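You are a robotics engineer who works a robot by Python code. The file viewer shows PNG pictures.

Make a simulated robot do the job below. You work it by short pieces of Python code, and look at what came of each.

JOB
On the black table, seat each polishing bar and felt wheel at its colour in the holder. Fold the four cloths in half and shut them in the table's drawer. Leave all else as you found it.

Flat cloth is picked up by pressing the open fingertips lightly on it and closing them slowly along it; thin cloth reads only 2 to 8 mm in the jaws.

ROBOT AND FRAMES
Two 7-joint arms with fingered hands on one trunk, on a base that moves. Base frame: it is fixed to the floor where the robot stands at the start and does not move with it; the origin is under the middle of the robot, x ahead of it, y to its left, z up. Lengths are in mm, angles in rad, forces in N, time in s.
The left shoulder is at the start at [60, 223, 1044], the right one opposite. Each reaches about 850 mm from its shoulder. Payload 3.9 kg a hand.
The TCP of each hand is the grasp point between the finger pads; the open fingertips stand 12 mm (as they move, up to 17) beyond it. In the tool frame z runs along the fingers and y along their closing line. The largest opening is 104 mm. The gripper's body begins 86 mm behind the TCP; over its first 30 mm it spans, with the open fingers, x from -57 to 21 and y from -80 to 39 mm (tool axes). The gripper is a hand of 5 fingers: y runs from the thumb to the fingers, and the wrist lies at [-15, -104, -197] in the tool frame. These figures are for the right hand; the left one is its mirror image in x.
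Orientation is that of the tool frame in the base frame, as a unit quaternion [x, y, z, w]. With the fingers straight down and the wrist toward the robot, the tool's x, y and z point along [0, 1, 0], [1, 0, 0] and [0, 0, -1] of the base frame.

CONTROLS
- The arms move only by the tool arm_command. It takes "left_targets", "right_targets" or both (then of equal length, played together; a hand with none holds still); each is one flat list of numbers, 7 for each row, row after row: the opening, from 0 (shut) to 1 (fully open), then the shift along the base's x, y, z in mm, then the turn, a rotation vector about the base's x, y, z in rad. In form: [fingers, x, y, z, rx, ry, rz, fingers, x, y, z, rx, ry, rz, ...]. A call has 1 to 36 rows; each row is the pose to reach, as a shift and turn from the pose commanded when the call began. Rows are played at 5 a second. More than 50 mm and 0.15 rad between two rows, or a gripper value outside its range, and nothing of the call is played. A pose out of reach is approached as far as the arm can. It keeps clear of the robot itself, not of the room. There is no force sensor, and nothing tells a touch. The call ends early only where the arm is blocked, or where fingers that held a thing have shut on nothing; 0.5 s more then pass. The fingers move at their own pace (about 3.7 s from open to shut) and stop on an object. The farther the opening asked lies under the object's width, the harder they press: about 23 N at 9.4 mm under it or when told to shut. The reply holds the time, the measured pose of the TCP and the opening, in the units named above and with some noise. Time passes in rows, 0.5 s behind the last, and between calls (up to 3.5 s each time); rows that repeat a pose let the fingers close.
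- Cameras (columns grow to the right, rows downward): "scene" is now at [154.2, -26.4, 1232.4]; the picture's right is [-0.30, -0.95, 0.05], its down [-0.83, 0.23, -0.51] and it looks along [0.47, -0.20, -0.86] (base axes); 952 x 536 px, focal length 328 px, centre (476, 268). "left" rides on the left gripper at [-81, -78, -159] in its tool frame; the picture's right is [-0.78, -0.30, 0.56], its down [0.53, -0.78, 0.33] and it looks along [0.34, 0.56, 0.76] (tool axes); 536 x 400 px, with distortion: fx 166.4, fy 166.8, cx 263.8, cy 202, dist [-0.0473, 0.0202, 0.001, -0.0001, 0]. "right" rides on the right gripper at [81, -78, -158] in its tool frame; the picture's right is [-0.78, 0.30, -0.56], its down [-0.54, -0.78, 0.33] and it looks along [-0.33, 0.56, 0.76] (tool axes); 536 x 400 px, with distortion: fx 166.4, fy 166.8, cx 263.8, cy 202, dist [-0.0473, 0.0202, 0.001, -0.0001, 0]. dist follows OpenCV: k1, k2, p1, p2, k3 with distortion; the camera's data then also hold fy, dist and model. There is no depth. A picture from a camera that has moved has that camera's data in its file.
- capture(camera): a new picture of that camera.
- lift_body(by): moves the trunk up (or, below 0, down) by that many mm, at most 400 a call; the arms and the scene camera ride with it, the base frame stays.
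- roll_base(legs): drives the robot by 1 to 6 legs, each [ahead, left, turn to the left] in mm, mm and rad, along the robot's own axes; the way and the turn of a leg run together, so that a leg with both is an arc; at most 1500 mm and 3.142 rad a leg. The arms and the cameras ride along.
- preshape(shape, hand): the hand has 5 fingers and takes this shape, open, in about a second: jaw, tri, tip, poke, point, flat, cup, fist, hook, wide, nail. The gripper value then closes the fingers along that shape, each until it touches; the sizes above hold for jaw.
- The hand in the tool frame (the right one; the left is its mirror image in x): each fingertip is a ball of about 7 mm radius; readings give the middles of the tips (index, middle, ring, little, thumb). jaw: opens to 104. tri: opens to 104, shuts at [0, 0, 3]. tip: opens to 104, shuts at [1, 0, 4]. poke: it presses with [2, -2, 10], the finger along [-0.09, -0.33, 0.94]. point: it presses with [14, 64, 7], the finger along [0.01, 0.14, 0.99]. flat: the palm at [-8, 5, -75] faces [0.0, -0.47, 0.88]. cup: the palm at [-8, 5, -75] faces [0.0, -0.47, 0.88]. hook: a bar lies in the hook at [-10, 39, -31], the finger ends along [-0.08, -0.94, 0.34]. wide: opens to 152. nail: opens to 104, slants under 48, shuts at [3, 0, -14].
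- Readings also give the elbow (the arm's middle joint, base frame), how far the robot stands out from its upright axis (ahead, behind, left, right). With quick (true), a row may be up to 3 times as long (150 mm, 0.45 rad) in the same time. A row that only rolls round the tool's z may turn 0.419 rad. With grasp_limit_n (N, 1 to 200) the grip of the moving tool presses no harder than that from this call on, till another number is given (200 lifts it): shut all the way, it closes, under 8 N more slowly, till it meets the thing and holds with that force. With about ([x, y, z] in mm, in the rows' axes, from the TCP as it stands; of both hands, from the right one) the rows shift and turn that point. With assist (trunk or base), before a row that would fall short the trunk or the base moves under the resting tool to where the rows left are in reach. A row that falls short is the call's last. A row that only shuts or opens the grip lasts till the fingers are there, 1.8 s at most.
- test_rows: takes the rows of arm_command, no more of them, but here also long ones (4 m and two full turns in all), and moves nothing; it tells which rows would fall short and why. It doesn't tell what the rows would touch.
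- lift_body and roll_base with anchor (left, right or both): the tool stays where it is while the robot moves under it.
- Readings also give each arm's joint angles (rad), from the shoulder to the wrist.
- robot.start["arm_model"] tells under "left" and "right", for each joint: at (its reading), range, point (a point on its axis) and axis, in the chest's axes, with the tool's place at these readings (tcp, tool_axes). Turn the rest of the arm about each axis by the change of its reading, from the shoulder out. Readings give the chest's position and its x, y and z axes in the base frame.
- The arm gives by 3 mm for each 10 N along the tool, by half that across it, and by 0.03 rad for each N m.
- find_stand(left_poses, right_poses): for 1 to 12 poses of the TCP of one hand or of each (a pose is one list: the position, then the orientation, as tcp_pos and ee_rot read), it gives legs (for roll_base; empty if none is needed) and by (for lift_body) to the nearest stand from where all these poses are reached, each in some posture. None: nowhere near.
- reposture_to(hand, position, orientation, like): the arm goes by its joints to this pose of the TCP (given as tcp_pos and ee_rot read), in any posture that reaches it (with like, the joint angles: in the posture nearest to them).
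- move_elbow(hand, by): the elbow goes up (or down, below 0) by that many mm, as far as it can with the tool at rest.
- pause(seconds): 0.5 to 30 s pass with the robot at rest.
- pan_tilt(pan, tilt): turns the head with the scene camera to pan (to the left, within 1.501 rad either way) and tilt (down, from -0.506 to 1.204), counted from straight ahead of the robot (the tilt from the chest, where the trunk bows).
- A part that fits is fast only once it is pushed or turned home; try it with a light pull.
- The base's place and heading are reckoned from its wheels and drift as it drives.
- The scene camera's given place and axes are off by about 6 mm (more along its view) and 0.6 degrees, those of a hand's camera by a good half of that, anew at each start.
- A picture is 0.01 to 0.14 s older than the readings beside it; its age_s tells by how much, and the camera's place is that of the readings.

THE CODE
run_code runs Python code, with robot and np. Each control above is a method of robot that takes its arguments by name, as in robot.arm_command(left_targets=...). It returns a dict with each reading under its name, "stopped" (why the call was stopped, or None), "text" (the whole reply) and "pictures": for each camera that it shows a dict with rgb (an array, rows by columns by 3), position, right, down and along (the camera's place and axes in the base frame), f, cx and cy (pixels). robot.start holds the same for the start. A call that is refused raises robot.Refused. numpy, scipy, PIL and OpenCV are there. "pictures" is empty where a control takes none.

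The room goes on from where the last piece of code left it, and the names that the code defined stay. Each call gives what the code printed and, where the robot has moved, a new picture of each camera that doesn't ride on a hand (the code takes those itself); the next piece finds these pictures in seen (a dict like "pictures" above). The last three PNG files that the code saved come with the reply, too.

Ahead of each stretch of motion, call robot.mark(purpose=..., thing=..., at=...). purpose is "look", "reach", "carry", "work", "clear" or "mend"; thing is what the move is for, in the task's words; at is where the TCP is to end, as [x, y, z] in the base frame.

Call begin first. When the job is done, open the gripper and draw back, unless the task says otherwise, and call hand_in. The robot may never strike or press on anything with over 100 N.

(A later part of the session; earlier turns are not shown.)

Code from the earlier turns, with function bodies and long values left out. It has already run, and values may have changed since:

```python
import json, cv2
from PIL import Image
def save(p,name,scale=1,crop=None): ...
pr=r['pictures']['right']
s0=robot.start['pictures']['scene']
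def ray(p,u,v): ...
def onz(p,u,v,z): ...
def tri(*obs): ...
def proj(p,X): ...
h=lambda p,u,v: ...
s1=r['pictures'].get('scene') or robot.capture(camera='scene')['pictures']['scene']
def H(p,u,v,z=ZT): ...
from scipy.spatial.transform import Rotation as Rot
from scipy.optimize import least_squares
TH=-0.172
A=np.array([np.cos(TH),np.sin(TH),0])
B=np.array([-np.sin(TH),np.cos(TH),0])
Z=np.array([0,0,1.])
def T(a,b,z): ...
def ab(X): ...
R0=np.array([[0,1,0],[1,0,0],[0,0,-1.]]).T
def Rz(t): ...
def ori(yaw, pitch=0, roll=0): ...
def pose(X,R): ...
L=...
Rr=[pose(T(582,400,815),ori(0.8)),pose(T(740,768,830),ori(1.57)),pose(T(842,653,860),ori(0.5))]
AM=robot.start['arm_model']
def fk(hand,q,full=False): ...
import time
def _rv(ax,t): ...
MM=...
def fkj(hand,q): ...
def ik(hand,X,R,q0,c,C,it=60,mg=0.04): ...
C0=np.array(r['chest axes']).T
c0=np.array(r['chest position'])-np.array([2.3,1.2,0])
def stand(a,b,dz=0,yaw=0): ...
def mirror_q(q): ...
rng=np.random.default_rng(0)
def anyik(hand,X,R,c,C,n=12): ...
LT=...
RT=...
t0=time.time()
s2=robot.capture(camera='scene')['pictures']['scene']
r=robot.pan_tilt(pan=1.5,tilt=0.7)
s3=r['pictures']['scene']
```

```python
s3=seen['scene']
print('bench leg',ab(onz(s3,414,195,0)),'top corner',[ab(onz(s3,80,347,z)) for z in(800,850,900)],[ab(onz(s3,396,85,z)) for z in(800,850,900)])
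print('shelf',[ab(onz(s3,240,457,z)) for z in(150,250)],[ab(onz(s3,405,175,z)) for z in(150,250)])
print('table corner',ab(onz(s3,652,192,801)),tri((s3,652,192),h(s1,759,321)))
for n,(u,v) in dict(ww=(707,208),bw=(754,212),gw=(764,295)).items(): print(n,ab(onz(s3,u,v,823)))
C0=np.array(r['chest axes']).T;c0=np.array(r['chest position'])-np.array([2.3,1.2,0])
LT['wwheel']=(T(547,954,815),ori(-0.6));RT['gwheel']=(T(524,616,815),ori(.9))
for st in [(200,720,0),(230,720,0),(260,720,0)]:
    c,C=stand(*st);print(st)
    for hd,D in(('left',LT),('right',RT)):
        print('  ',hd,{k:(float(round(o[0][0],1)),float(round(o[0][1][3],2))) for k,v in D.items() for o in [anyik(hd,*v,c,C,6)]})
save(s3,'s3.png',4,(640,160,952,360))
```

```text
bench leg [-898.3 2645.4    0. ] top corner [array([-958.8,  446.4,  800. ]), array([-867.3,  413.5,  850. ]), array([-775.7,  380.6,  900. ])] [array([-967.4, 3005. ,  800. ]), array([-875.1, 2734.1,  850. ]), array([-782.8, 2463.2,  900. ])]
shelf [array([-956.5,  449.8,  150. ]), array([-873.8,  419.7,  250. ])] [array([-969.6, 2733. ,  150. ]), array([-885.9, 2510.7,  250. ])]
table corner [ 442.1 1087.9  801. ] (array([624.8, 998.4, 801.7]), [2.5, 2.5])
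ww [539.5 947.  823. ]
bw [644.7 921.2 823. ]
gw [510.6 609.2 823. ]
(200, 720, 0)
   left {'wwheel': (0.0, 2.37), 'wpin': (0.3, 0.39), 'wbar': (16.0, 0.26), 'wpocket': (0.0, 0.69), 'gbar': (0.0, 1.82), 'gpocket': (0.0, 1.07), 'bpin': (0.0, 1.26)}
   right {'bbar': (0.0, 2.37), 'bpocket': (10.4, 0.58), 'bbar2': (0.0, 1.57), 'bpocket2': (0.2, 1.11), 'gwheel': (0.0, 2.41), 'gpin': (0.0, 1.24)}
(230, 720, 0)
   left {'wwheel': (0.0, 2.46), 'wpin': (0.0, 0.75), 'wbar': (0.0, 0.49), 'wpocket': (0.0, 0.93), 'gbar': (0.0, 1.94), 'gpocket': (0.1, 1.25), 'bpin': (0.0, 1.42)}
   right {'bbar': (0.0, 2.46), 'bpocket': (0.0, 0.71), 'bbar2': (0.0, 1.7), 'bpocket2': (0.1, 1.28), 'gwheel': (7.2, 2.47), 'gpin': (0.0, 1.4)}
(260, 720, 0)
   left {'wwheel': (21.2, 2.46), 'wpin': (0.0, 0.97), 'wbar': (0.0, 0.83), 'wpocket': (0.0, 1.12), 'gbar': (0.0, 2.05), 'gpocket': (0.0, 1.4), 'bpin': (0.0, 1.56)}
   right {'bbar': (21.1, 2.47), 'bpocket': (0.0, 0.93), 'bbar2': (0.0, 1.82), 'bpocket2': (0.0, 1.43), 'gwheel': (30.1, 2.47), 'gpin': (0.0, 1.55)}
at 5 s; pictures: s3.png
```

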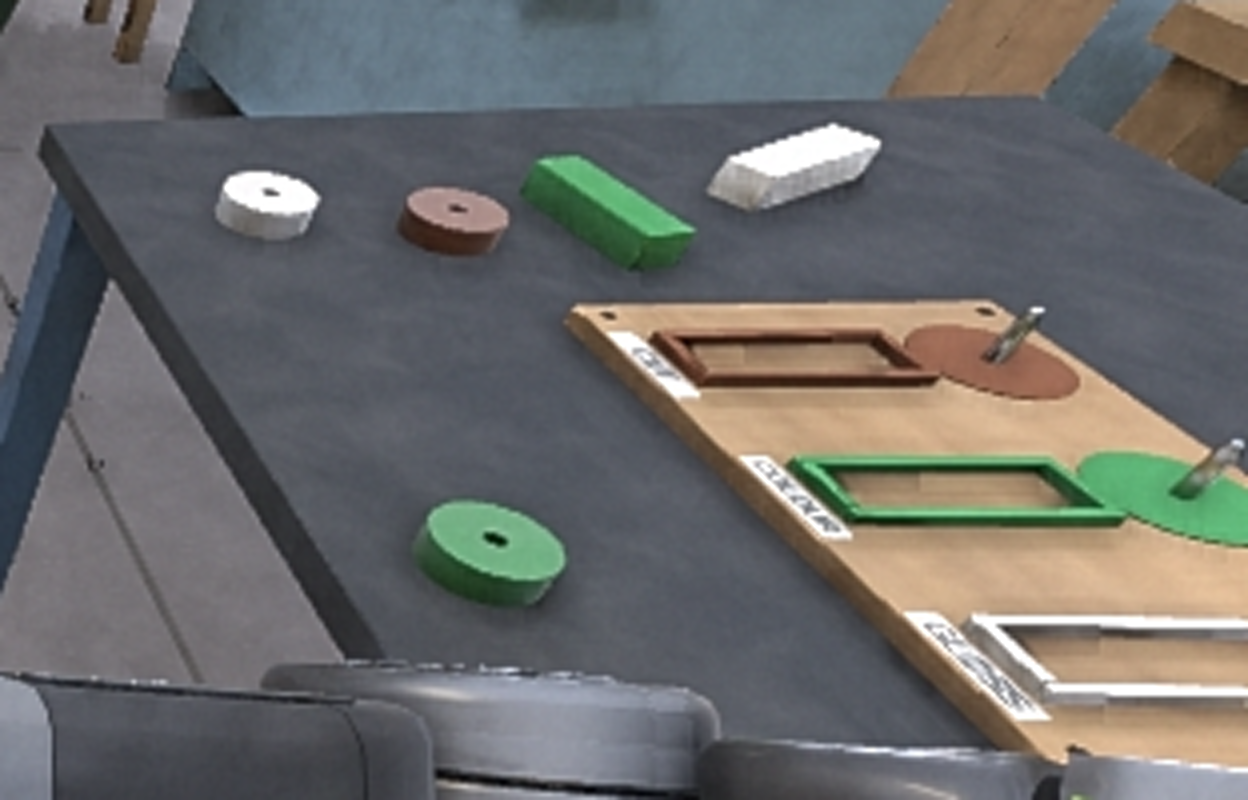

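```python
from scipy.spatial.transform import Slerp
ST={}
CMD={}
OPEN={'left':1.0,'right':1.0}
def upd(r,sync=True):
    for k,v in r.items():
        if k not in('pictures','text'): ST[k]=v
    if sync:
        for hd in('left','right'):
            if hd+'_tcp_pos' in r: CMD[hd]=meas(hd)
    return r
def meas(hd): return np.array(ST[hd+'_tcp_pos'],float),Rot.from_quat(ST[hd+'_ee_rot']).as_matrix()
upd(r)
def ang(Ra,Rb): return np.linalg.norm(Rot.from_matrix(Rb@Ra.T).as_rotvec())
def W(X=None,R=None,g=None,v=42,blend=0,hold=0,w=0.135): return dict(X=None if X is None else np.array(X,float),R=R,g=g,v=v,blend=blend,hold=hold,w=w)
def path(hd,wps,start=None):
    """rows (X,R,g) through way points; blend rounds a corner; v = mm per row on the leg leading to the point"""
    X,R,g=start if start else (*CMD[hd],OPEN[hd])
    P=[dict(X=X,R=R,g=g,blend=0,hold=0,v=42,w=.135)]
    for w in wps:
        w=dict(w)
        for k in'XRg':
            if w[k] is None:w[k]=P[-1][k]
        P.append(w)
    rows=[];i0=0
    for i in range(1,len(P)):
        if P[i]['blend']>0 and i<len(P)-1: continue
        seg=P[i0:i+1];i0=i;n=len(seg)-1
        sl=Slerp(np.arange(n+1),Rot.from_matrix([p['R'] for p in seg]))
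        s=np.linspace(0,n,n*200+1);XS=np.array([p['X'] for p in seg])
        lin=lambda t:np.stack([np.interp(t,np.arange(n+1),XS[:,k]) for k in range(3)],-1)
        Xd=lin(s)
        for j in range(1,n):
            l0=np.linalg.norm(XS[j]-XS[j-1]);l1=np.linalg.norm(XS[j+1]-XS[j])
            f0=min(.5,seg[j]['blend']/max(l0,1e-6));f1=min(.5,seg[j]['blend']/max(l1,1e-6))
            m=(s>j-f0)&(s<j+f1);t=np.where(s[m]<j,.5*(s[m]-j+f0)/f0,.5+.5*(s[m]-j)/f1)[:,None]
            Xd[m]=(1-t)**2*lin(j-f0)+2*t*(1-t)*XS[j]+t*t*lin(j+f1)
        leg=np.minimum(s[:-1].astype(int),n-1)
        v=np.array([p['v'] for p in seg[1:]])[leg];wv=np.array([p['w'] for p in seg[1:]])[leg]
        an=np.array([ang(seg[k]['R'],seg[k+1]['R']) for k in range(n)])[leg]/200
        dt=np.maximum(np.maximum(np.linalg.norm(np.diff(Xd,axis=0),axis=1)/v,an/wv),1e-6)
        tt=np.r_[0,np.cumsum(dt)];N=max(1,int(np.ceil(tt[-1]-1e-3)))
        for k in range(1,N+1):
            sk=min(n,np.interp(tt[-1]*k/N,tt,s))
            rows.append((np.array([np.interp(sk,s,Xd[:,c]) for c in range(3)]),sl(sk).as_matrix(),seg[min(n,int(np.ceil(sk-1e-9)))]['g']))
        rows+= [rows[-1]]*seg[-1]['hold']
    return rows
def flat(hd,rows):
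    X0,R0_=CMD[hd];o=[]
    for X,R,g in rows: o+=[float(np.clip(g,0,1))]+[float(x) for x in X-X0]+[float(x) for x in Rot.from_matrix(R@R0_.T).as_rotvec()]
    return o
def pad(D):
    n=max(len(v) for v in D.values());return {k:v+[v[-1]]*(n-len(v)) for k,v in D.items()},n
def yawof(R): y=R[:,1];return float(np.arctan2(y@B,y@A))
def status(hds=('left','right')):
    for hd in hds:
        X,R=meas(hd);print(f"{hd}: abz {ab(X)} yaw {yawof(R):.3f} zaxis {np.array([R[:,2]@A,R[:,2]@B,R[2,2]]).round(3)} gap {ST[hd+'_finger_gap']} q {ST[hd+'_joint angles']} elbow {ab(ST[hd+'_elbow'])} t {ST['time_s']}")
def test(left=None,right=None):
    D,n=pad({k:v for k,v in(('left',left),('right',right)) if v})
    if n>36:
        idx=np.unique(np.linspace(0,n-1,36).round().astype(int));D={k:[v[i] for i in idx] for k,v in D.items()}
    t=robot.test_rows(**{k+'_targets':flat(k,v) for k,v in D.items()})['text'];print(n,'rows:',t);return t
def play(left=None,right=None,sync=True,quiet=False,**kw):
    D,n=pad({k:v for k,v in(('left',left),('right',right)) if v})
    nch=int(np.ceil(n/36));sz=int(np.ceil(n/nch))
    for i in range(0,n,sz):
        r=robot.arm_command(**{k+'_targets':flat(k,v[i:i+sz]) for k,v in D.items()},**kw)
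        upd(r,False)
        for k,v in D.items():
            X,R,g=v[min(i+sz,n)-1];CMD[k]=(X,R);OPEN[k]=g
        if r['stopped']:
            print('STOPPED',r['stopped']);print(r['text'][:600])
            for k in D:CMD[k]=meas(k)
            break
    for k in D:
        if not quiet:
            status([k]);print('   meas-cmd',ab(meas(k)[0]-CMD[k][0]),round(ang(meas(k)[1],CMD[k][1]),4))
        if sync:CMD[k]=(meas(k)[0],CMD[k][1] if ang(meas(k)[1],CMD[k][1])<0.006 else meas(k)[1])
    return r
def cap(c):
    p=robot.capture(camera=c)['pictures'][c]
    if c!='scene':p['tcp']=meas(c)
    return p
def mark(p,t,X): robot.mark(purpose=p,thing=t,at=[float(round(x)) for x in X])
rows=path('left',[W([400,390,950],Rz(-0.6)@R0)])
test(left=rows)
```

```text
10 rows: every row is in reach
left fingertips at the last pose, as now bent (base frame): [[443.0, 353.0, 948.0], [454.0, 367.0, 947.0], [464.0, 380.0, 951.0], [470.0, 394.0, 970.0], [350.0, 424.0, 949.0]]
at 5 s; pictures: scene
```

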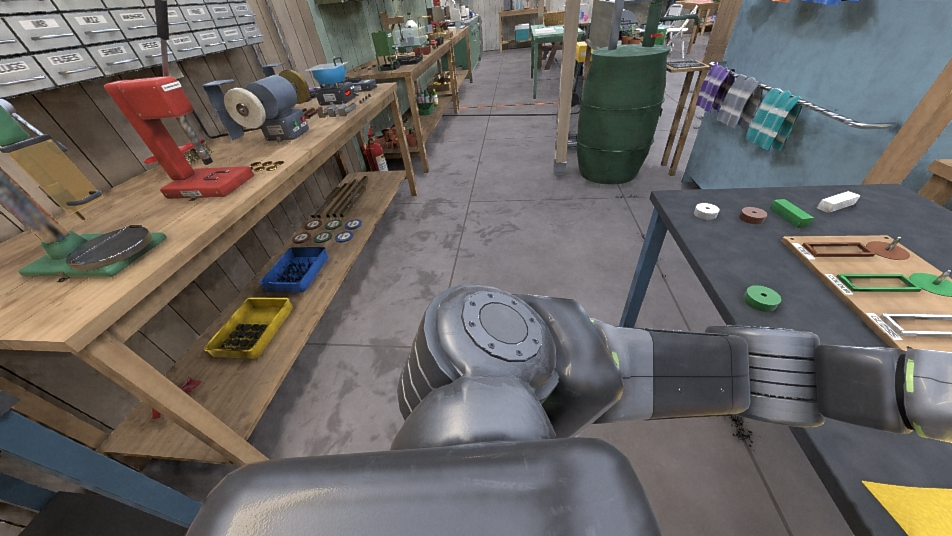

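```python
mark("reach","polishing bars and felt wheels",[400,390,950])
play(left=rows)
mark("reach","polishing bars and felt wheels",T(635,1120,950))
r=upd(robot.roll_base(legs=[[295,706,-0.172]]))
print(r['stopped'],r['robot x, y, heading'],r['stands out']);status()
mark("look","holder",meas('left')[0])
r=upd(robot.pan_tilt(pan=0.0,tilt=0.85))
s4=cap('scene');save(s4,'s.png',2)
l4=cap('left');r4=cap('right');save(l4,'l.png',2);save(r4,'r.png',2)
```

```text
left: abz [325.6 453.9 951.1] yaw -0.427 zaxis [ 0.002  0.004 -1.   ] gap 103.7 q [0.18, 1.166, 0.319, 2.002, 1.503, -1.477, -0.241] elbow [ -26.2  530.3 1000. ] t 7.3
   meas-cmd [-1.7  1.2  1.1] 0.0046
None [351.4, 675.4, -0.167] [480.0, 400.0, 600.0, 610.0]
left: abz [ 629.3 1120.   950.1] yaw -0.595 zaxis [-0.001  0.002 -1.   ] gap 103.7 q [0.185, 1.168, 0.314, 2.004, 1.501, -1.477, -0.236] elbow [ 294.9 1253.  1000. ] t 11.2
right: abz [597.4 383.4 942.2] yaw 0.003 zaxis [-0.003 -0.003 -1.   ] gap 103.7 q [0.396, 1.854, -0.375, 2.402, 1.189, -0.897, 0.958] elbow [ 257.8  186.9 1207. ] t 11.2
at 13 s; pictures: scene, s.png, l.png, r.png
```

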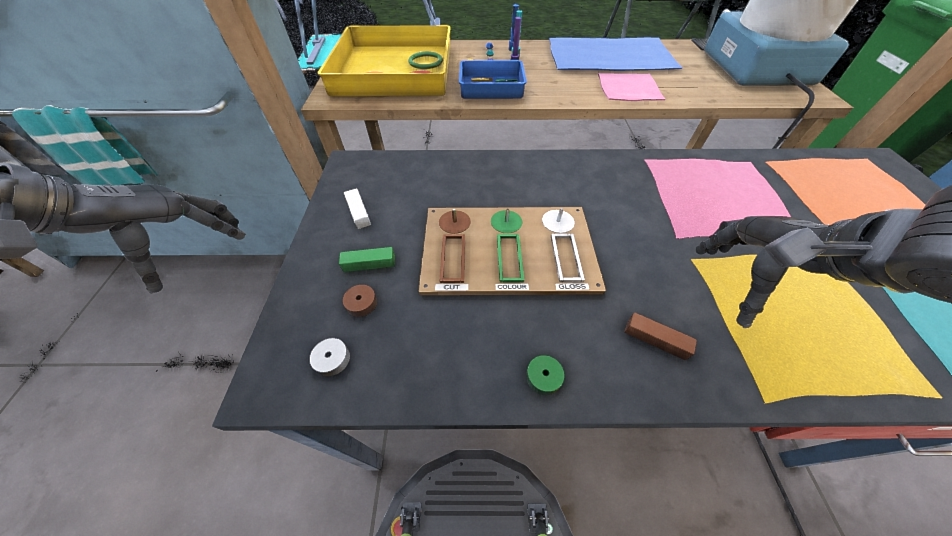

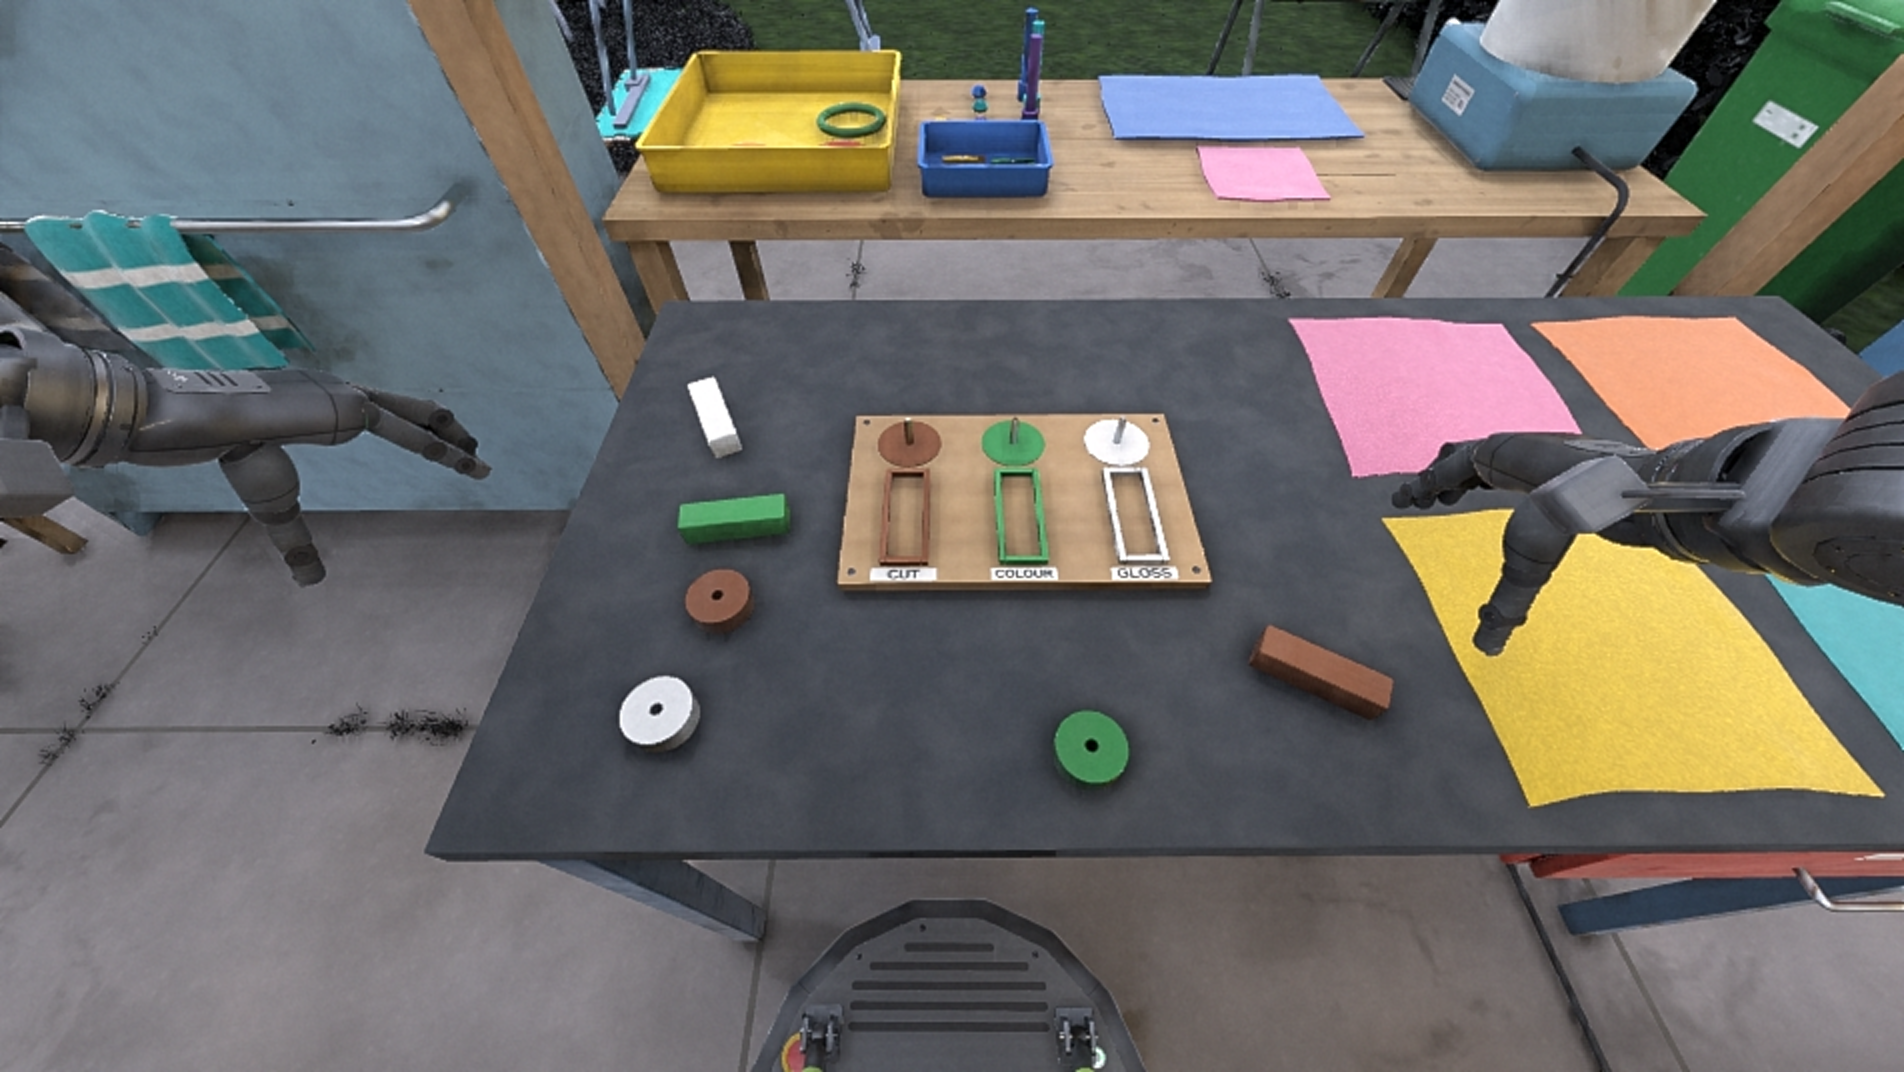

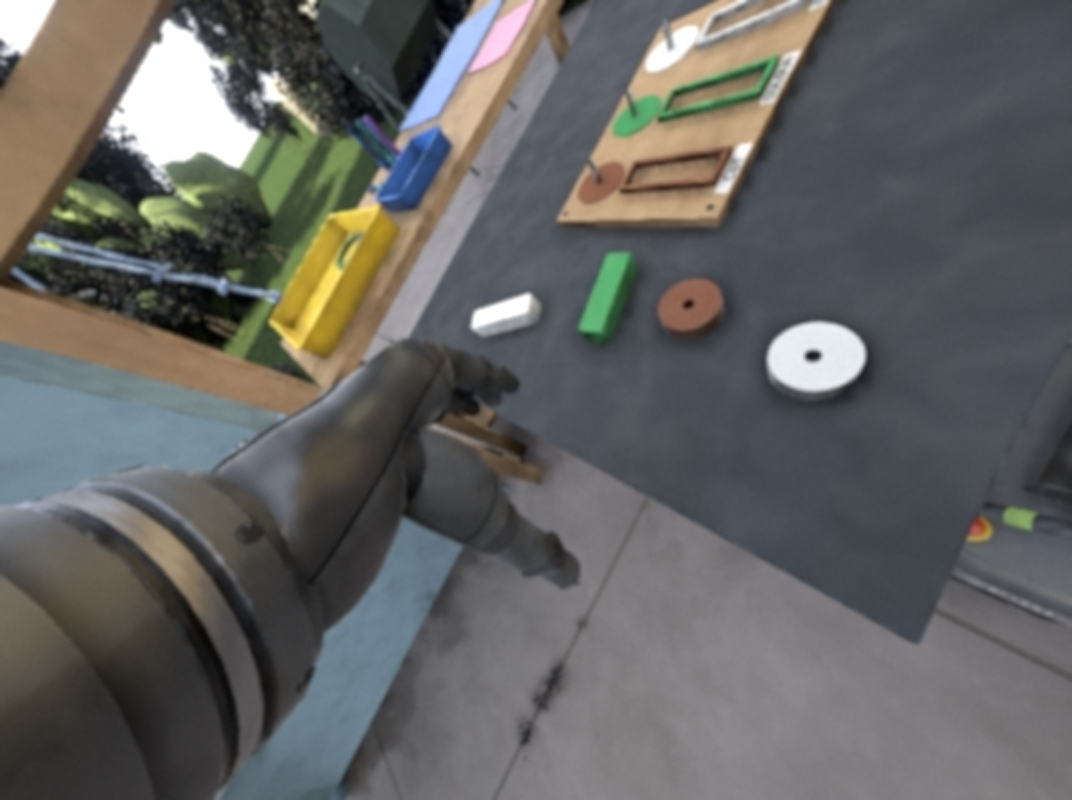

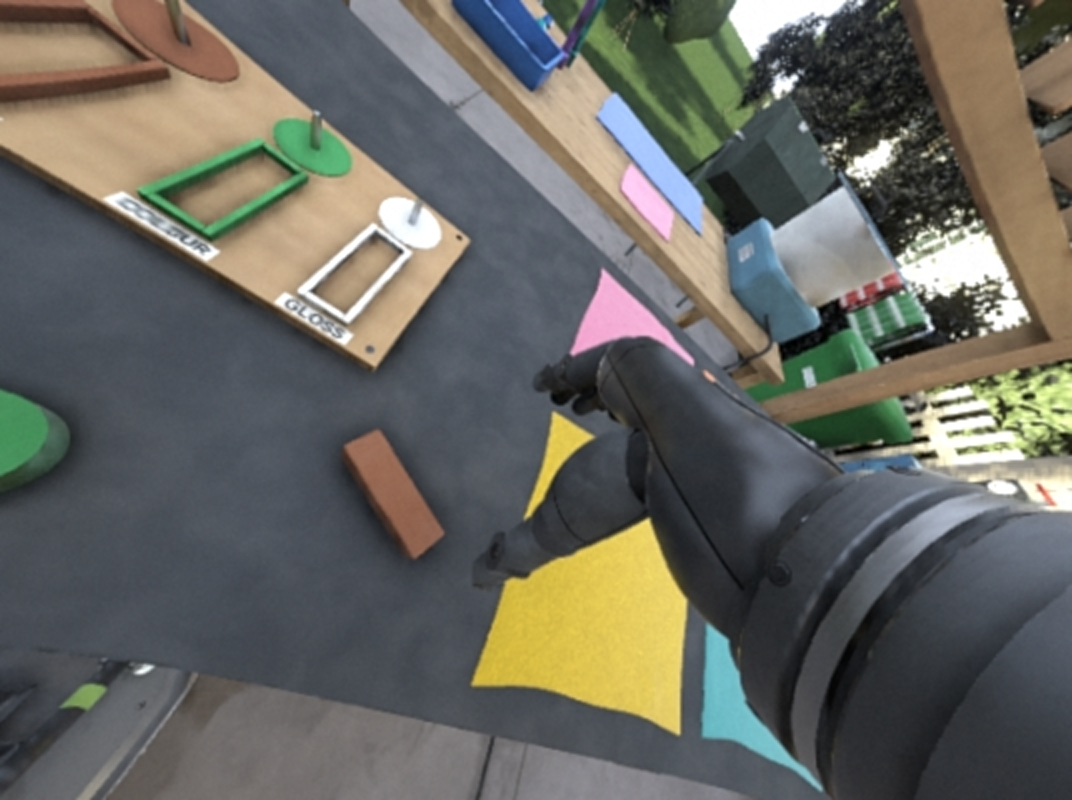

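```python
def capn(c,n=4):
    ps=[cap(c) for _ in range(n)];p=dict(ps[0])
    p['rgb']=np.mean([q['rgb'].astype(float) for q in ps],0).round().astype(np.uint8)
    for k in('position','right','down','along'):p[k]=np.mean([q[k] for q in ps],0)
    return p
def zoom(p,name,crop,sc,marks=None,lines=None,grid=10,gamma=1):
    x0,y0,x1,y1=[int(c) for c in crop];x0=max(0,x0);y0=max(0,y0)
    im=p['rgb'][y0:y1,x0:x1]
    if gamma!=1: im=(255*(im/255.)**gamma).astype(np.uint8)
    im=cv2.resize(im,None,fx=sc,fy=sc,interpolation=cv2.INTER_CUBIC).copy()
    f=lambda uv:((np.array(uv)-[x0,y0]+.5)*sc-.5)
    if grid:
        for u in range((x0//grid+1)*grid,x1,grid):
            x=int(round(f([u,0])[0]));cv2.line(im,(x,0),(x,8),(255,255,0),1)
            if u%(2*grid)==0:cv2.putText(im,str(u),(x-12,20),0,.4,(255,255,0),1)
        for v in range((y0//grid+1)*grid,y1,grid):
            y=int(round(f([0,v])[1]));cv2.line(im,(0,y),(8,y),(255,255,0),1)
            if v%(2*grid)==0:cv2.putText(im,str(v),(10,y+4),0,.4,(255,255,0),1)
    for m in (marks if marks is not None else []):
        cv2.drawMarker(im,tuple(int(round(c)) for c in f(m)),(255,0,255),cv2.MARKER_CROSS,9,1)
    for L in lines or []:
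        cv2.polylines(im,[(f(L)*16).round().astype(np.int32)],False,(0,255,255),1,cv2.LINE_AA,4)
    if name:Image.fromarray(im).save(name)
    return im
s4=capn('scene');l4=capn('left');r4=capn('right')
zoom(s4,'a.png',(410,195,620,305),8);zoom(r4,'b.png',(0,0,250,290),5);zoom(l4,'c.png',(225,0,445,210),6)
```

```text
at 13 s; pictures: a.png, b.png, c.png
```

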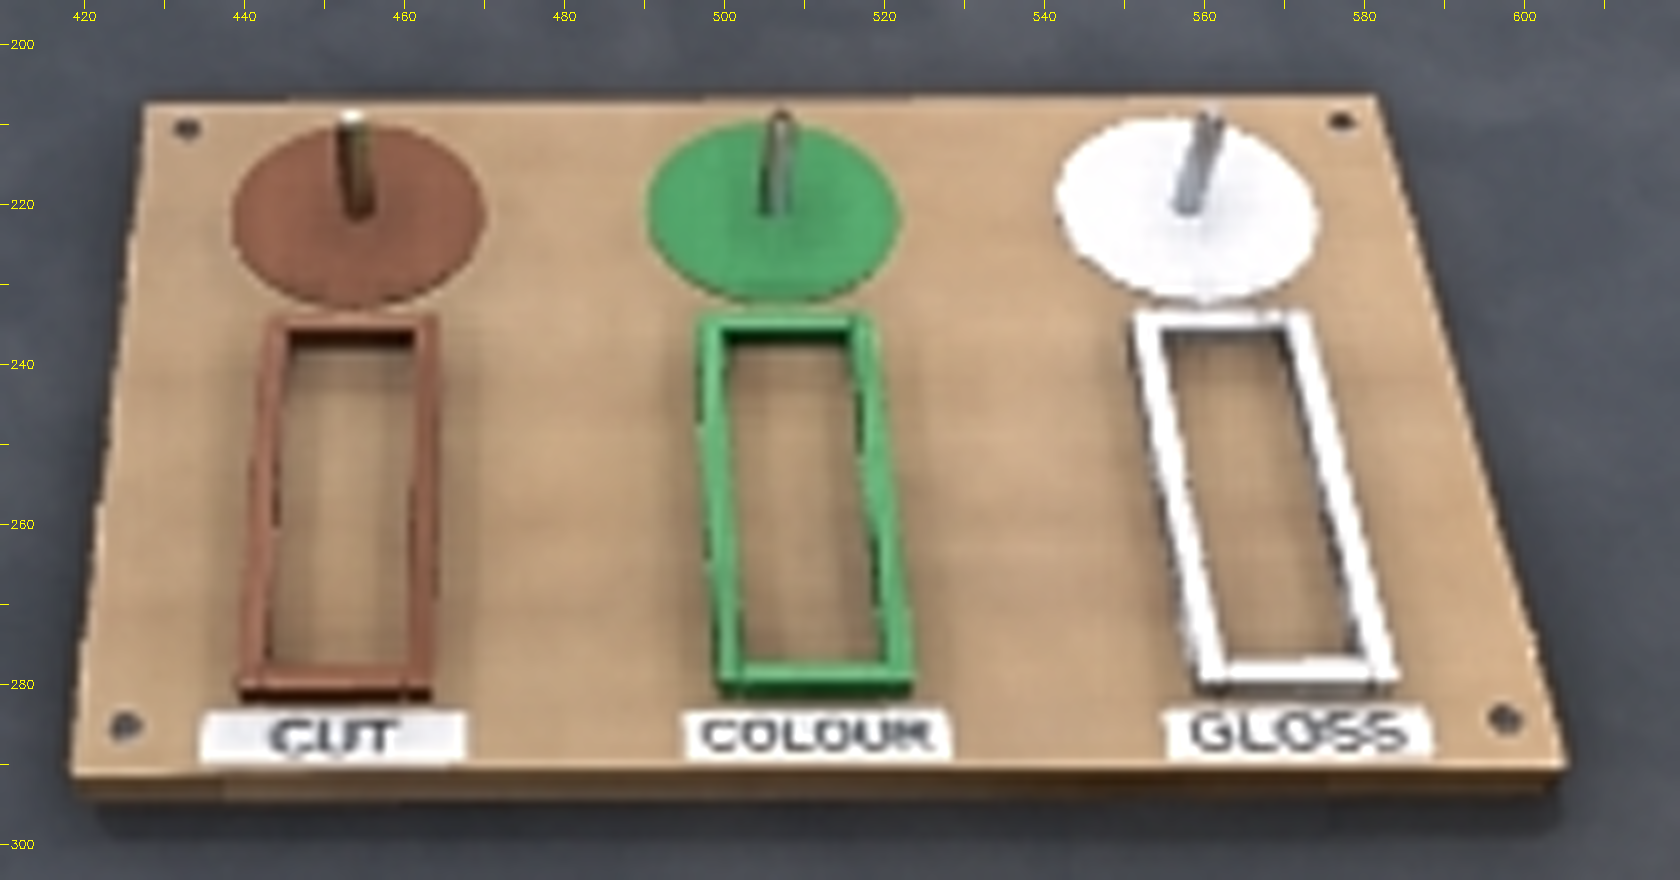

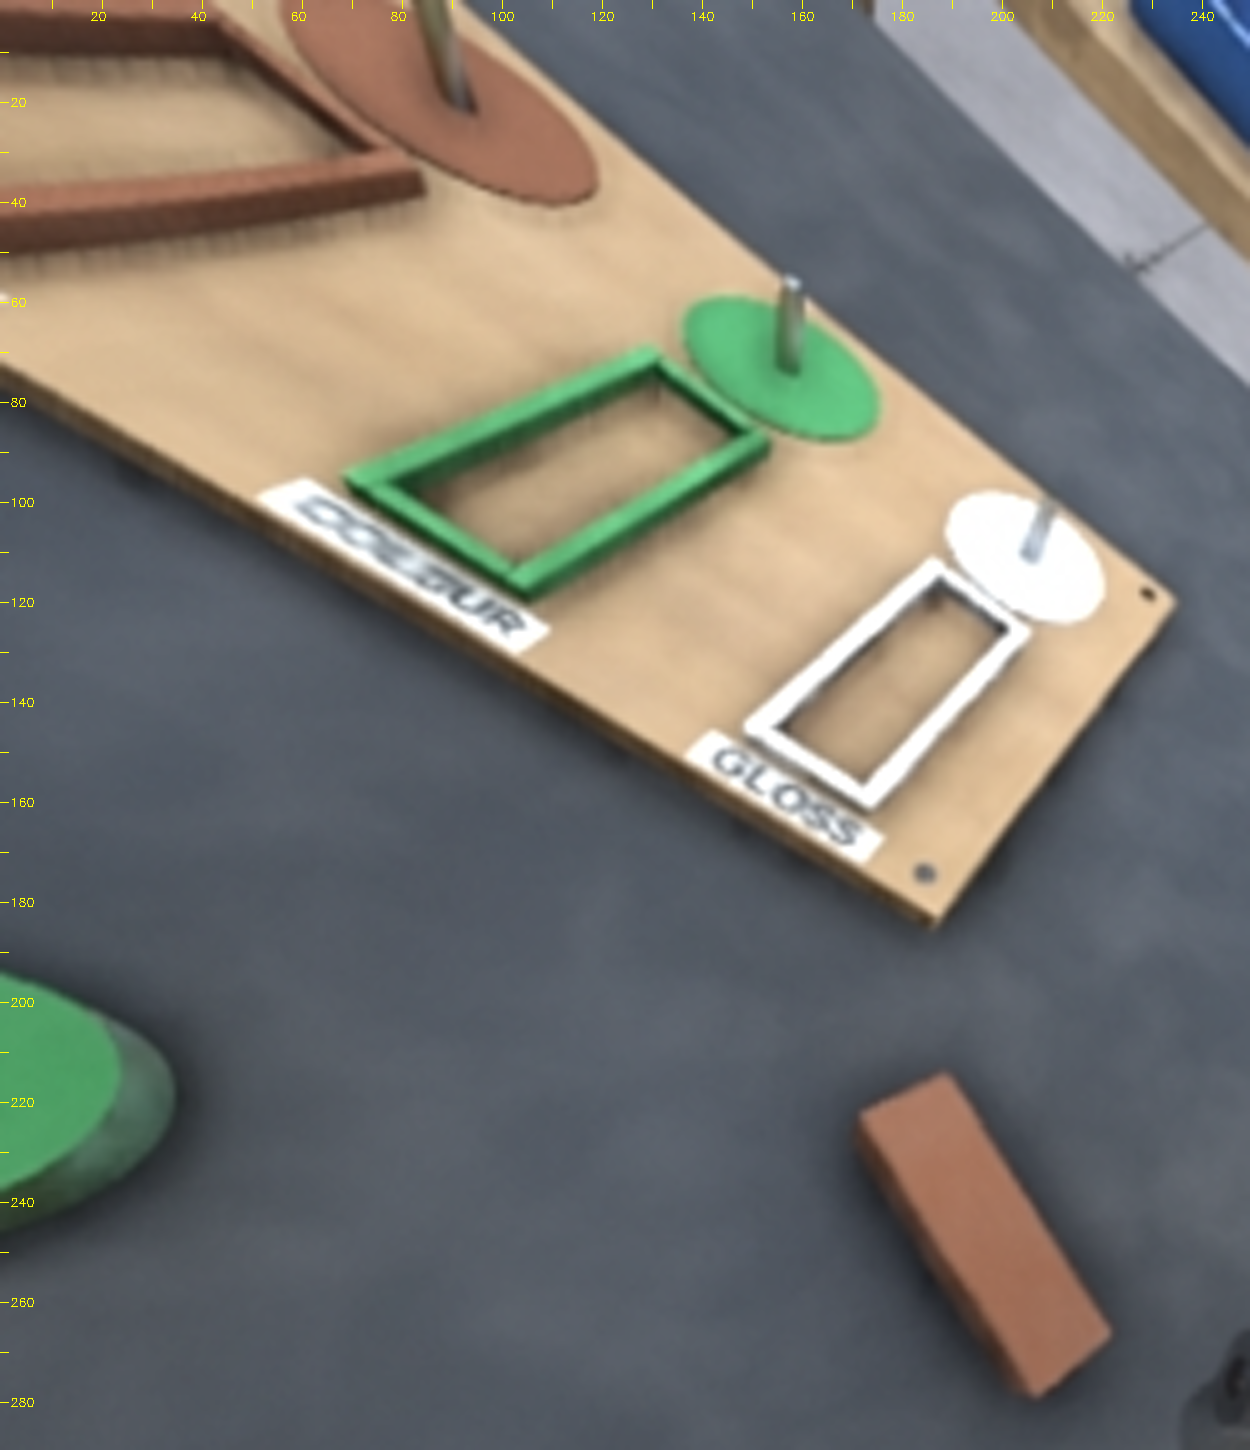

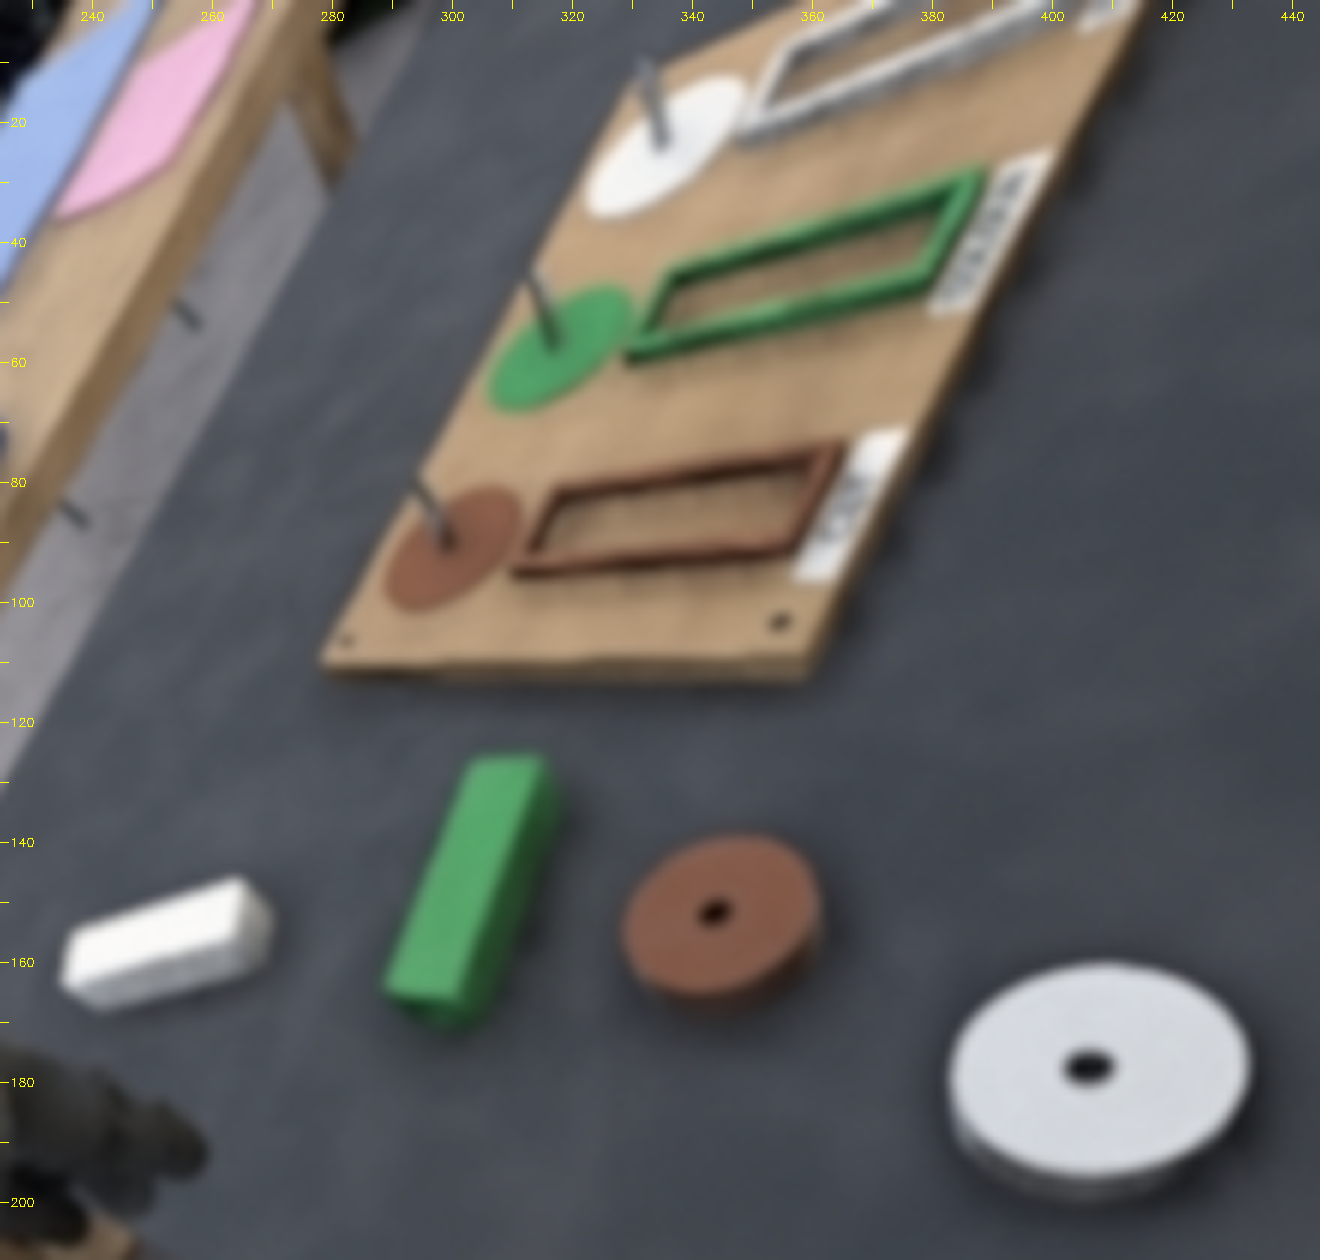

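```python
zoom(s4,'a.png',(295,180,415,385),7);zoom(s4,'b.png',(515,300,710,405),7)
```

```text
at 13 s; pictures: a.png, b.png
```

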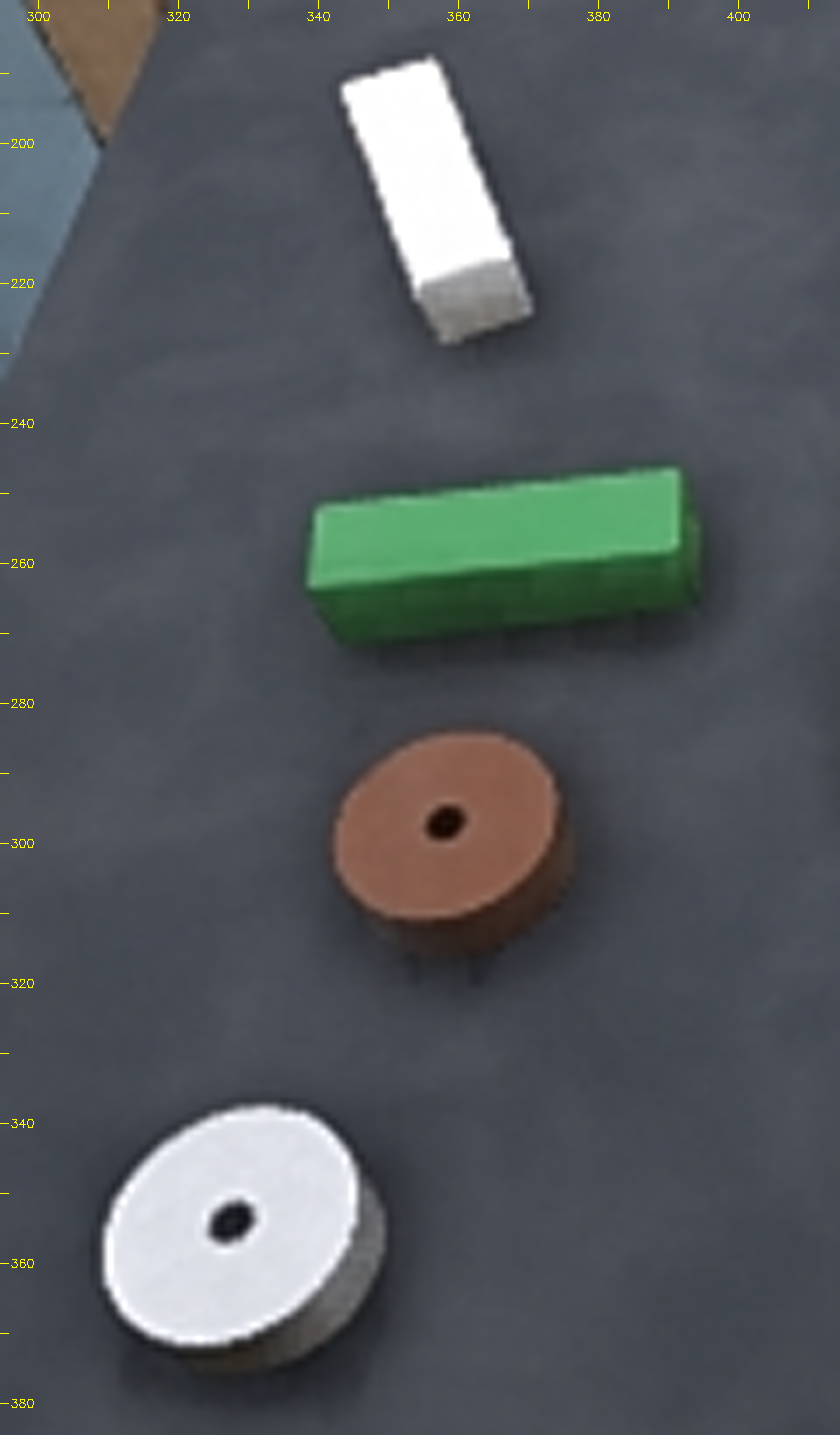

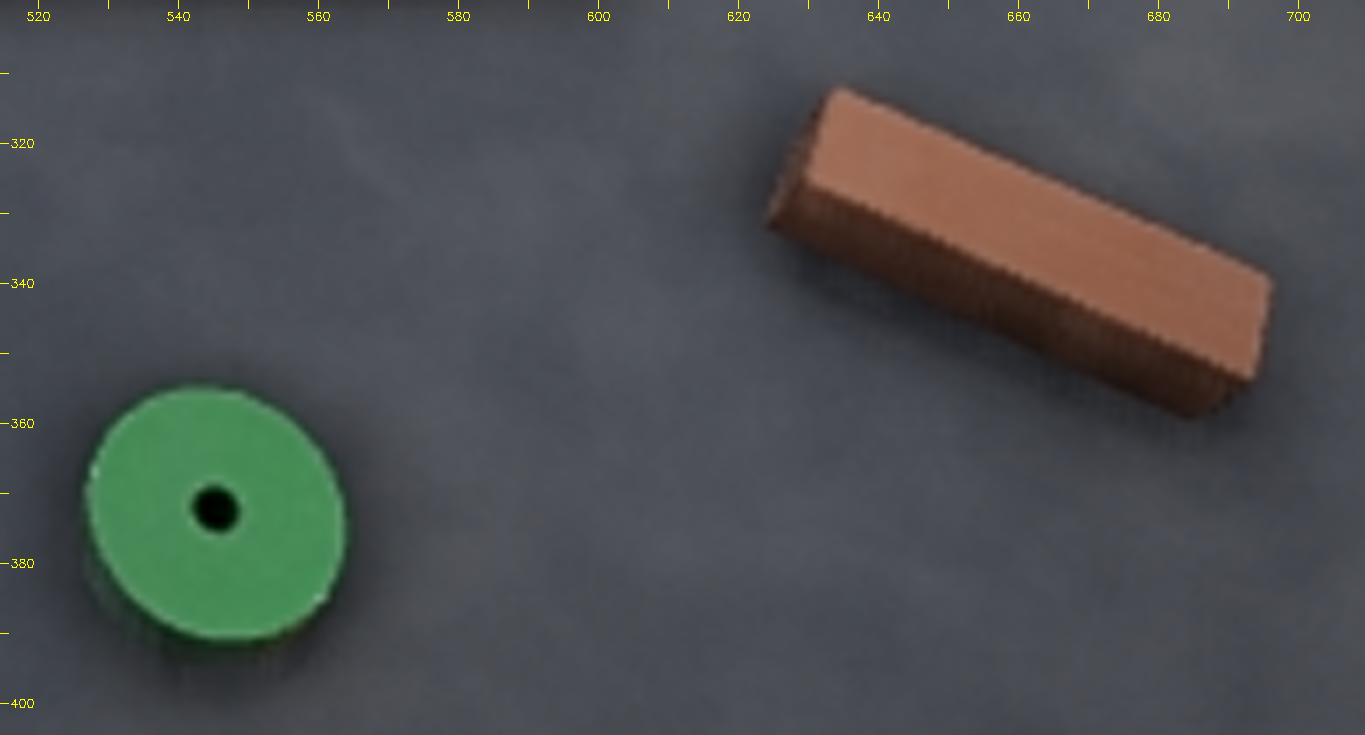

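```python
PR={}
def par(n,v,s): PR[n]=[np.atleast_1d(np.array(v,float)),np.atleast_1d(np.array(v,float)),np.ones(np.size(v))*s]  # value, prior, sigma
def PV(): return {k:(v[0] if len(v[0])>1 else v[0][0]) for k,v in PR.items()}
par('c_scene',np.zeros(6),[5,5,8,.01,.01,.01]);par('c_left',np.zeros(6),[3,3,4.5,.006,.006,.006]);par('c_right',np.zeros(6),[3,3,4.5,.006,.006,.006])
PIC={}
def addpic(n,p,cam):
    p['cam']=cam;p['name']=n;PIC[n]=p;par('p_'+n,np.zeros(6),[.5,.5,.5,.0015,.0015,.0015])
def cor(p,P=None,cam=None):
    P=P or PV();cam=cam or p.get('cam') or 'scene'
    d=P['c_'+cam]+(P.get('p_'+p.get('name',''),0))
    M=np.array([p['right'],p['down'],p['along']]).T
    u,_,vt=np.linalg.svd(M);M=u@vt
    q=dict(p);q['position']=p['position']+M@d[:3];M=M@cv2.Rodrigues(d[3:])[0]
    q['right'],q['down'],q['along']=M.T;return q
def loc(o,yaw,pts):
    pts=np.atleast_2d(np.array(pts,float));c,s=np.cos(yaw),np.sin(yaw)
    a=o[0]+c*pts[:,0]-s*pts[:,1];b=o[1]+s*pts[:,0]+c*pts[:,1]
    return a[:,None]*A+b[:,None]*B+pts[:,2:3]*Z
par('zt',801,5);par('hold',[770,660,0],[50,50,.1]);par('bh',12,5);par('board',[105,160],30);par('scr',10,5);par('sp',110,20)
par('pk',[-25,58,22],20);par('wt',5,3);par('ph',8,5);par('da',68,20);par('dr',32,10);par('pinh',35,15)
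par('bar',[50,14,28],10);par('wh',[27,20],10);par('hr',5,3)
par('bar_w',[886,984,.43],[40,40,.4]);par('bar_g',[742,929,-1.44],[40,40,.4]);par('bar_b',[576,401,1.02],[40,40,.4])
par('wh_w',[545,950],40);par('wh_b',[645,920],40);par('wh_g',[515,610],40)
SG={'b':1,'g':0,'w':-1};CN={'FL':(1,1),'FR':(1,-1),'NL':(-1,1),'NR':(-1,-1)}
def HP(P,pts): pts=np.atleast_2d(np.array(pts,float))+[0,0,P['zt']+P['bh']];return loc(P['hold'],P['hold'][2],pts)
def pt(P,n):
    k=n.split('.')
    if k[0]=='screw':i,j=CN[k[1]];return HP(P,[i*(P['board'][0]-P['scr']),j*(P['board'][1]-P['scr']),0.3])[0]
    if k[0]=='board':i,j=CN[k[1]];return HP(P,[i*P['board'][0],j*P['board'][1],0])[0]
    if k[0]=='pinb':return HP(P,[P['da'],SG[k[1]]*P['sp'],.5])[0]
    if k[0]=='pint':return HP(P,[P['da'],SG[k[1]]*P['sp'],P['pinh']])[0]
    if k[0]=='pkc':return HP(P,[P['pk'][0],SG[k[1]]*P['sp'],0])[0]
    if k[0]=='pk':i,j=CN[k[2]];return HP(P,[P['pk'][0]+i*P['pk'][1],SG[k[1]]*P['sp']+j*P['pk'][2],P['ph']])[0]
    if k[0] in('bart','barb'):i,j=CN[k[2]];o=P['bar_'+k[1]];return loc(o,o[2],[i*P['bar'][0],j*P['bar'][1],P['zt']+(P['bar'][2] if k[0]=='bart' else 0)])[0]
    if k[0]=='hole':return loc(P['wh_'+k[1]],0,[0,0,P['zt']+P['wh'][1]])[0]
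    if k[0]=='free':return P[n]
OBS=[];EOBS=[]
def obs(pic,x0,y0,sc,D,sig=.5):
    for n,(x,y) in D.items(): OBS.append((pic,n,np.array([x0+(x+.5)/sc-.5,y0+(y+.5)/sc-.5]),sig))
def solve(free=None,verbose=True):
    keys=[k for k in PR if free is None or k in free];x0=np.concatenate([PR[k][0] for k in keys]);pr=np.concatenate([PR[k][1] for k in keys]);sg=np.concatenate([PR[k][2] for k in keys])
    def setx(x):
        i=0
        for k in keys:n=len(PR[k][0]);PR[k][0]=x[i:i+n].copy();i+=n
    def res(x,parts=False):
        setx(x);P=PV();C={n:cor(p,P) for n,p in PIC.items()}
        o=[(proj(C[pic],pt(P,n))[0]-uv)/s for pic,n,uv,s in OBS]
        e=[((proj(C[pic],fn(P))[m]-uv)*nr).sum(1)/s for pic,nm,fn,m,uv,nr,s in EOBS]
        if parts:return o,e
        rb=np.concatenate(o+e) if o+e else np.zeros(0)
        rb=np.sign(rb)*np.sqrt(8*(np.sqrt(1+rb**2/4)-1))
        return np.r_[rb,(x-pr)/sg]
    s=least_squares(res,x0,x_scale=np.minimum(sg,3),max_nfev=25);o,e=res(s.x,True)
    sd=np.sqrt(np.diag(np.linalg.inv(s.jac.T@s.jac)));i=0;SD={}
    for k in keys:n=len(PR[k][0]);SD[k]=sd[i:i+n];i+=n
    if verbose:
        for k in keys:
            if not k.startswith('p_'):print(k,PR[k][0].round(3),'+-',SD[k].round(3))
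        for (pic,n,uv,sg_),rr in zip(OBS,o):
            if np.linalg.norm(rr)>2.5:print('  outlier',pic,n,(rr*sg_).round(2))
        if o:print('rms pts',np.sqrt(np.mean([(rr*ob[3])**2 for rr,ob in zip(o,OBS)])))
        if e:print('rms edges',{pic:round(float(np.sqrt(np.mean(np.concatenate([rr*ob[6] for rr,ob in zip(e,EOBS) if ob[0]==pic])**2))),2) for pic in set(ob[0] for ob in EOBS)})
    return SD
addpic('s4',s4,'scene');addpic('l4',l4,'left');addpic('r4',r4,'right')
obs('s4',410,195,8,{'screw.FL':(187,128),'screw.FR':(1341,121),'screw.NL':(125,725),'screw.NR':(1504,718),'board.FL':(145,103),'board.FR':(1377,95),'board.NL':(70,774),'board.NR':(1568,767),
 'pinb.b':(359,212),'pinb.g':(775,208),'pinb.w':(1187,205),'pint.b':(351,116),'pint.g':(782,116),'pint.w':(1213,114),
 'pk.b.FL':(269,316),'pk.b.FR':(437,315),'pk.b.NL':(238,688),'pk.b.NR':(431,688),'pk.g.FL':(698,315),'pk.g.FR':(868,314),'pk.g.NL':(718,683),'pk.g.NR':(913,682),'pk.w.FL':(1130,311),'pk.w.FR':(1303,310),'pk.w.NL':(1203,682),'pk.w.NR':(1399,680)})
obs('s4',295,180,7,{'bart.w.FL':(340,83),'bart.w.FR':(435,56),'bart.w.NL':(416,287),'bart.w.NR':(510,256),'barb.w.NL':(444,345),'barb.w.NR':(534,315),
 'bart.g.FL':(680,467),'bart.g.FR':(679,547),'bart.g.NL':(316,507),'bart.g.NR':(306,586),'barb.g.NR':(342,645),'barb.g.FR':(698,605),'hole.b':(445,822),'hole.w':(231,1222)})
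obs('s4',515,300,7,{'hole.g':(215,508),'bart.b.FR':(838,85),'bart.b.FL':(803,181),'bart.b.NR':(1273,277),'bart.b.NL':(1254,378),'barb.b.FL':(765,224),'barb.b.NL':(1197,420)})
obs('r4',0,0,5,{'screw.FR':(1148,593),'screw.NR':(925,873),'board.FR':(1177,601),'board.NR':(937,918),'pinb.b':(460,105),'pinb.g':(788,369),'pinb.w':(1030,556),'pint.g':(791,283),'pint.w':(1048,503),
 'bart.b.FL':(859,1113),'bart.b.FR':(946,1072),'bart.b.NR':(1111,1333),'bart.b.NL':(1034,1397),'pk.w.FL':(933,557),'pk.w.FR':(1031,630),'pk.w.NL':(744,724),'pk.w.NR':(872,808),'pk.g.FL':(648,345),'pk.g.FR':(768,436),'pk.g.NL':(344,476),'pk.g.NR':(522,592)})
obs('l4',225,0,6,{'screw.FL':(346,640),'screw.NL':(780,622),'board.FL':(319,661),'board.NL':(806,657),'pinb.b':(450,543),'pinb.g':(555,346),'pinb.w':(662,144),'pint.b':(412,481),'pint.g':(531,271),'pint.w':(645,63),'hole.b':(715,912),'hole.w':(1089,1067),
 'bart.g.FL':(472,758),'bart.g.FR':(543,753),'bart.g.NR':(457,1000),'bart.g.NL':(384,990),'bart.w.FR':(71,934),'bart.w.NR':(243,877),'bart.w.NL':(236,930),'bart.w.FL':(61,987)},.6)
SD=solve()
```

```text
c_scene [ 3.366  1.457  0.879 -0.002 -0.004 -0.004] +- [2.79  2.727 3.316 0.004 0.004 0.003]
c_left [ 0.853  1.181 -0.051 -0.003  0.006  0.004] +- [2.506 2.649 2.997 0.004 0.004 0.004]
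c_right [ 0.721 -1.562  0.35  -0.005 -0.002  0.001] +- [2.605 2.424 2.91  0.004 0.004 0.004]
zt [802.279] +- [3.09]
hold [772.25  661.345   0.015] +- [3.383 2.413 0.004]
bh [11.707] +- [1.149]
board [109.55  169.908] +- [0.944 1.21 ]
scr [12.069] +- [0.427]
sp [110.013] +- [0.772]
pk [-34.15   56.845  21.937] +- [0.738 0.507 0.244]
wt [5.] +- [3.]
ph [7.272] +- [0.718]
da [66.388] +- [0.81]
dr [32.] +- [10.]
pinh [33.626] +- [0.665]
bar [49.426 14.221 25.635] +- [0.384 0.231 0.732]
wh [27.   19.13] +- [10.     1.453]
hr [5.] +- [3.]
bar_w [874.778 988.004   0.462] +- [3.983 2.91  0.009]
bar_g [732.747 935.98   -1.42 ] +- [3.171 2.524 0.009]
bar_b [576.809 422.698   1.055] +- [2.824 3.124 0.007]
wh_w [538.554 957.326] +- [2.692 2.535]
wh_b [643.154 932.389] +- [2.934 2.511]
wh_g [512.088 618.773] +- [2.69  2.489]
rms pts 0.31611643877536544
at 13 s; pictures: none, as the robot has not moved
```

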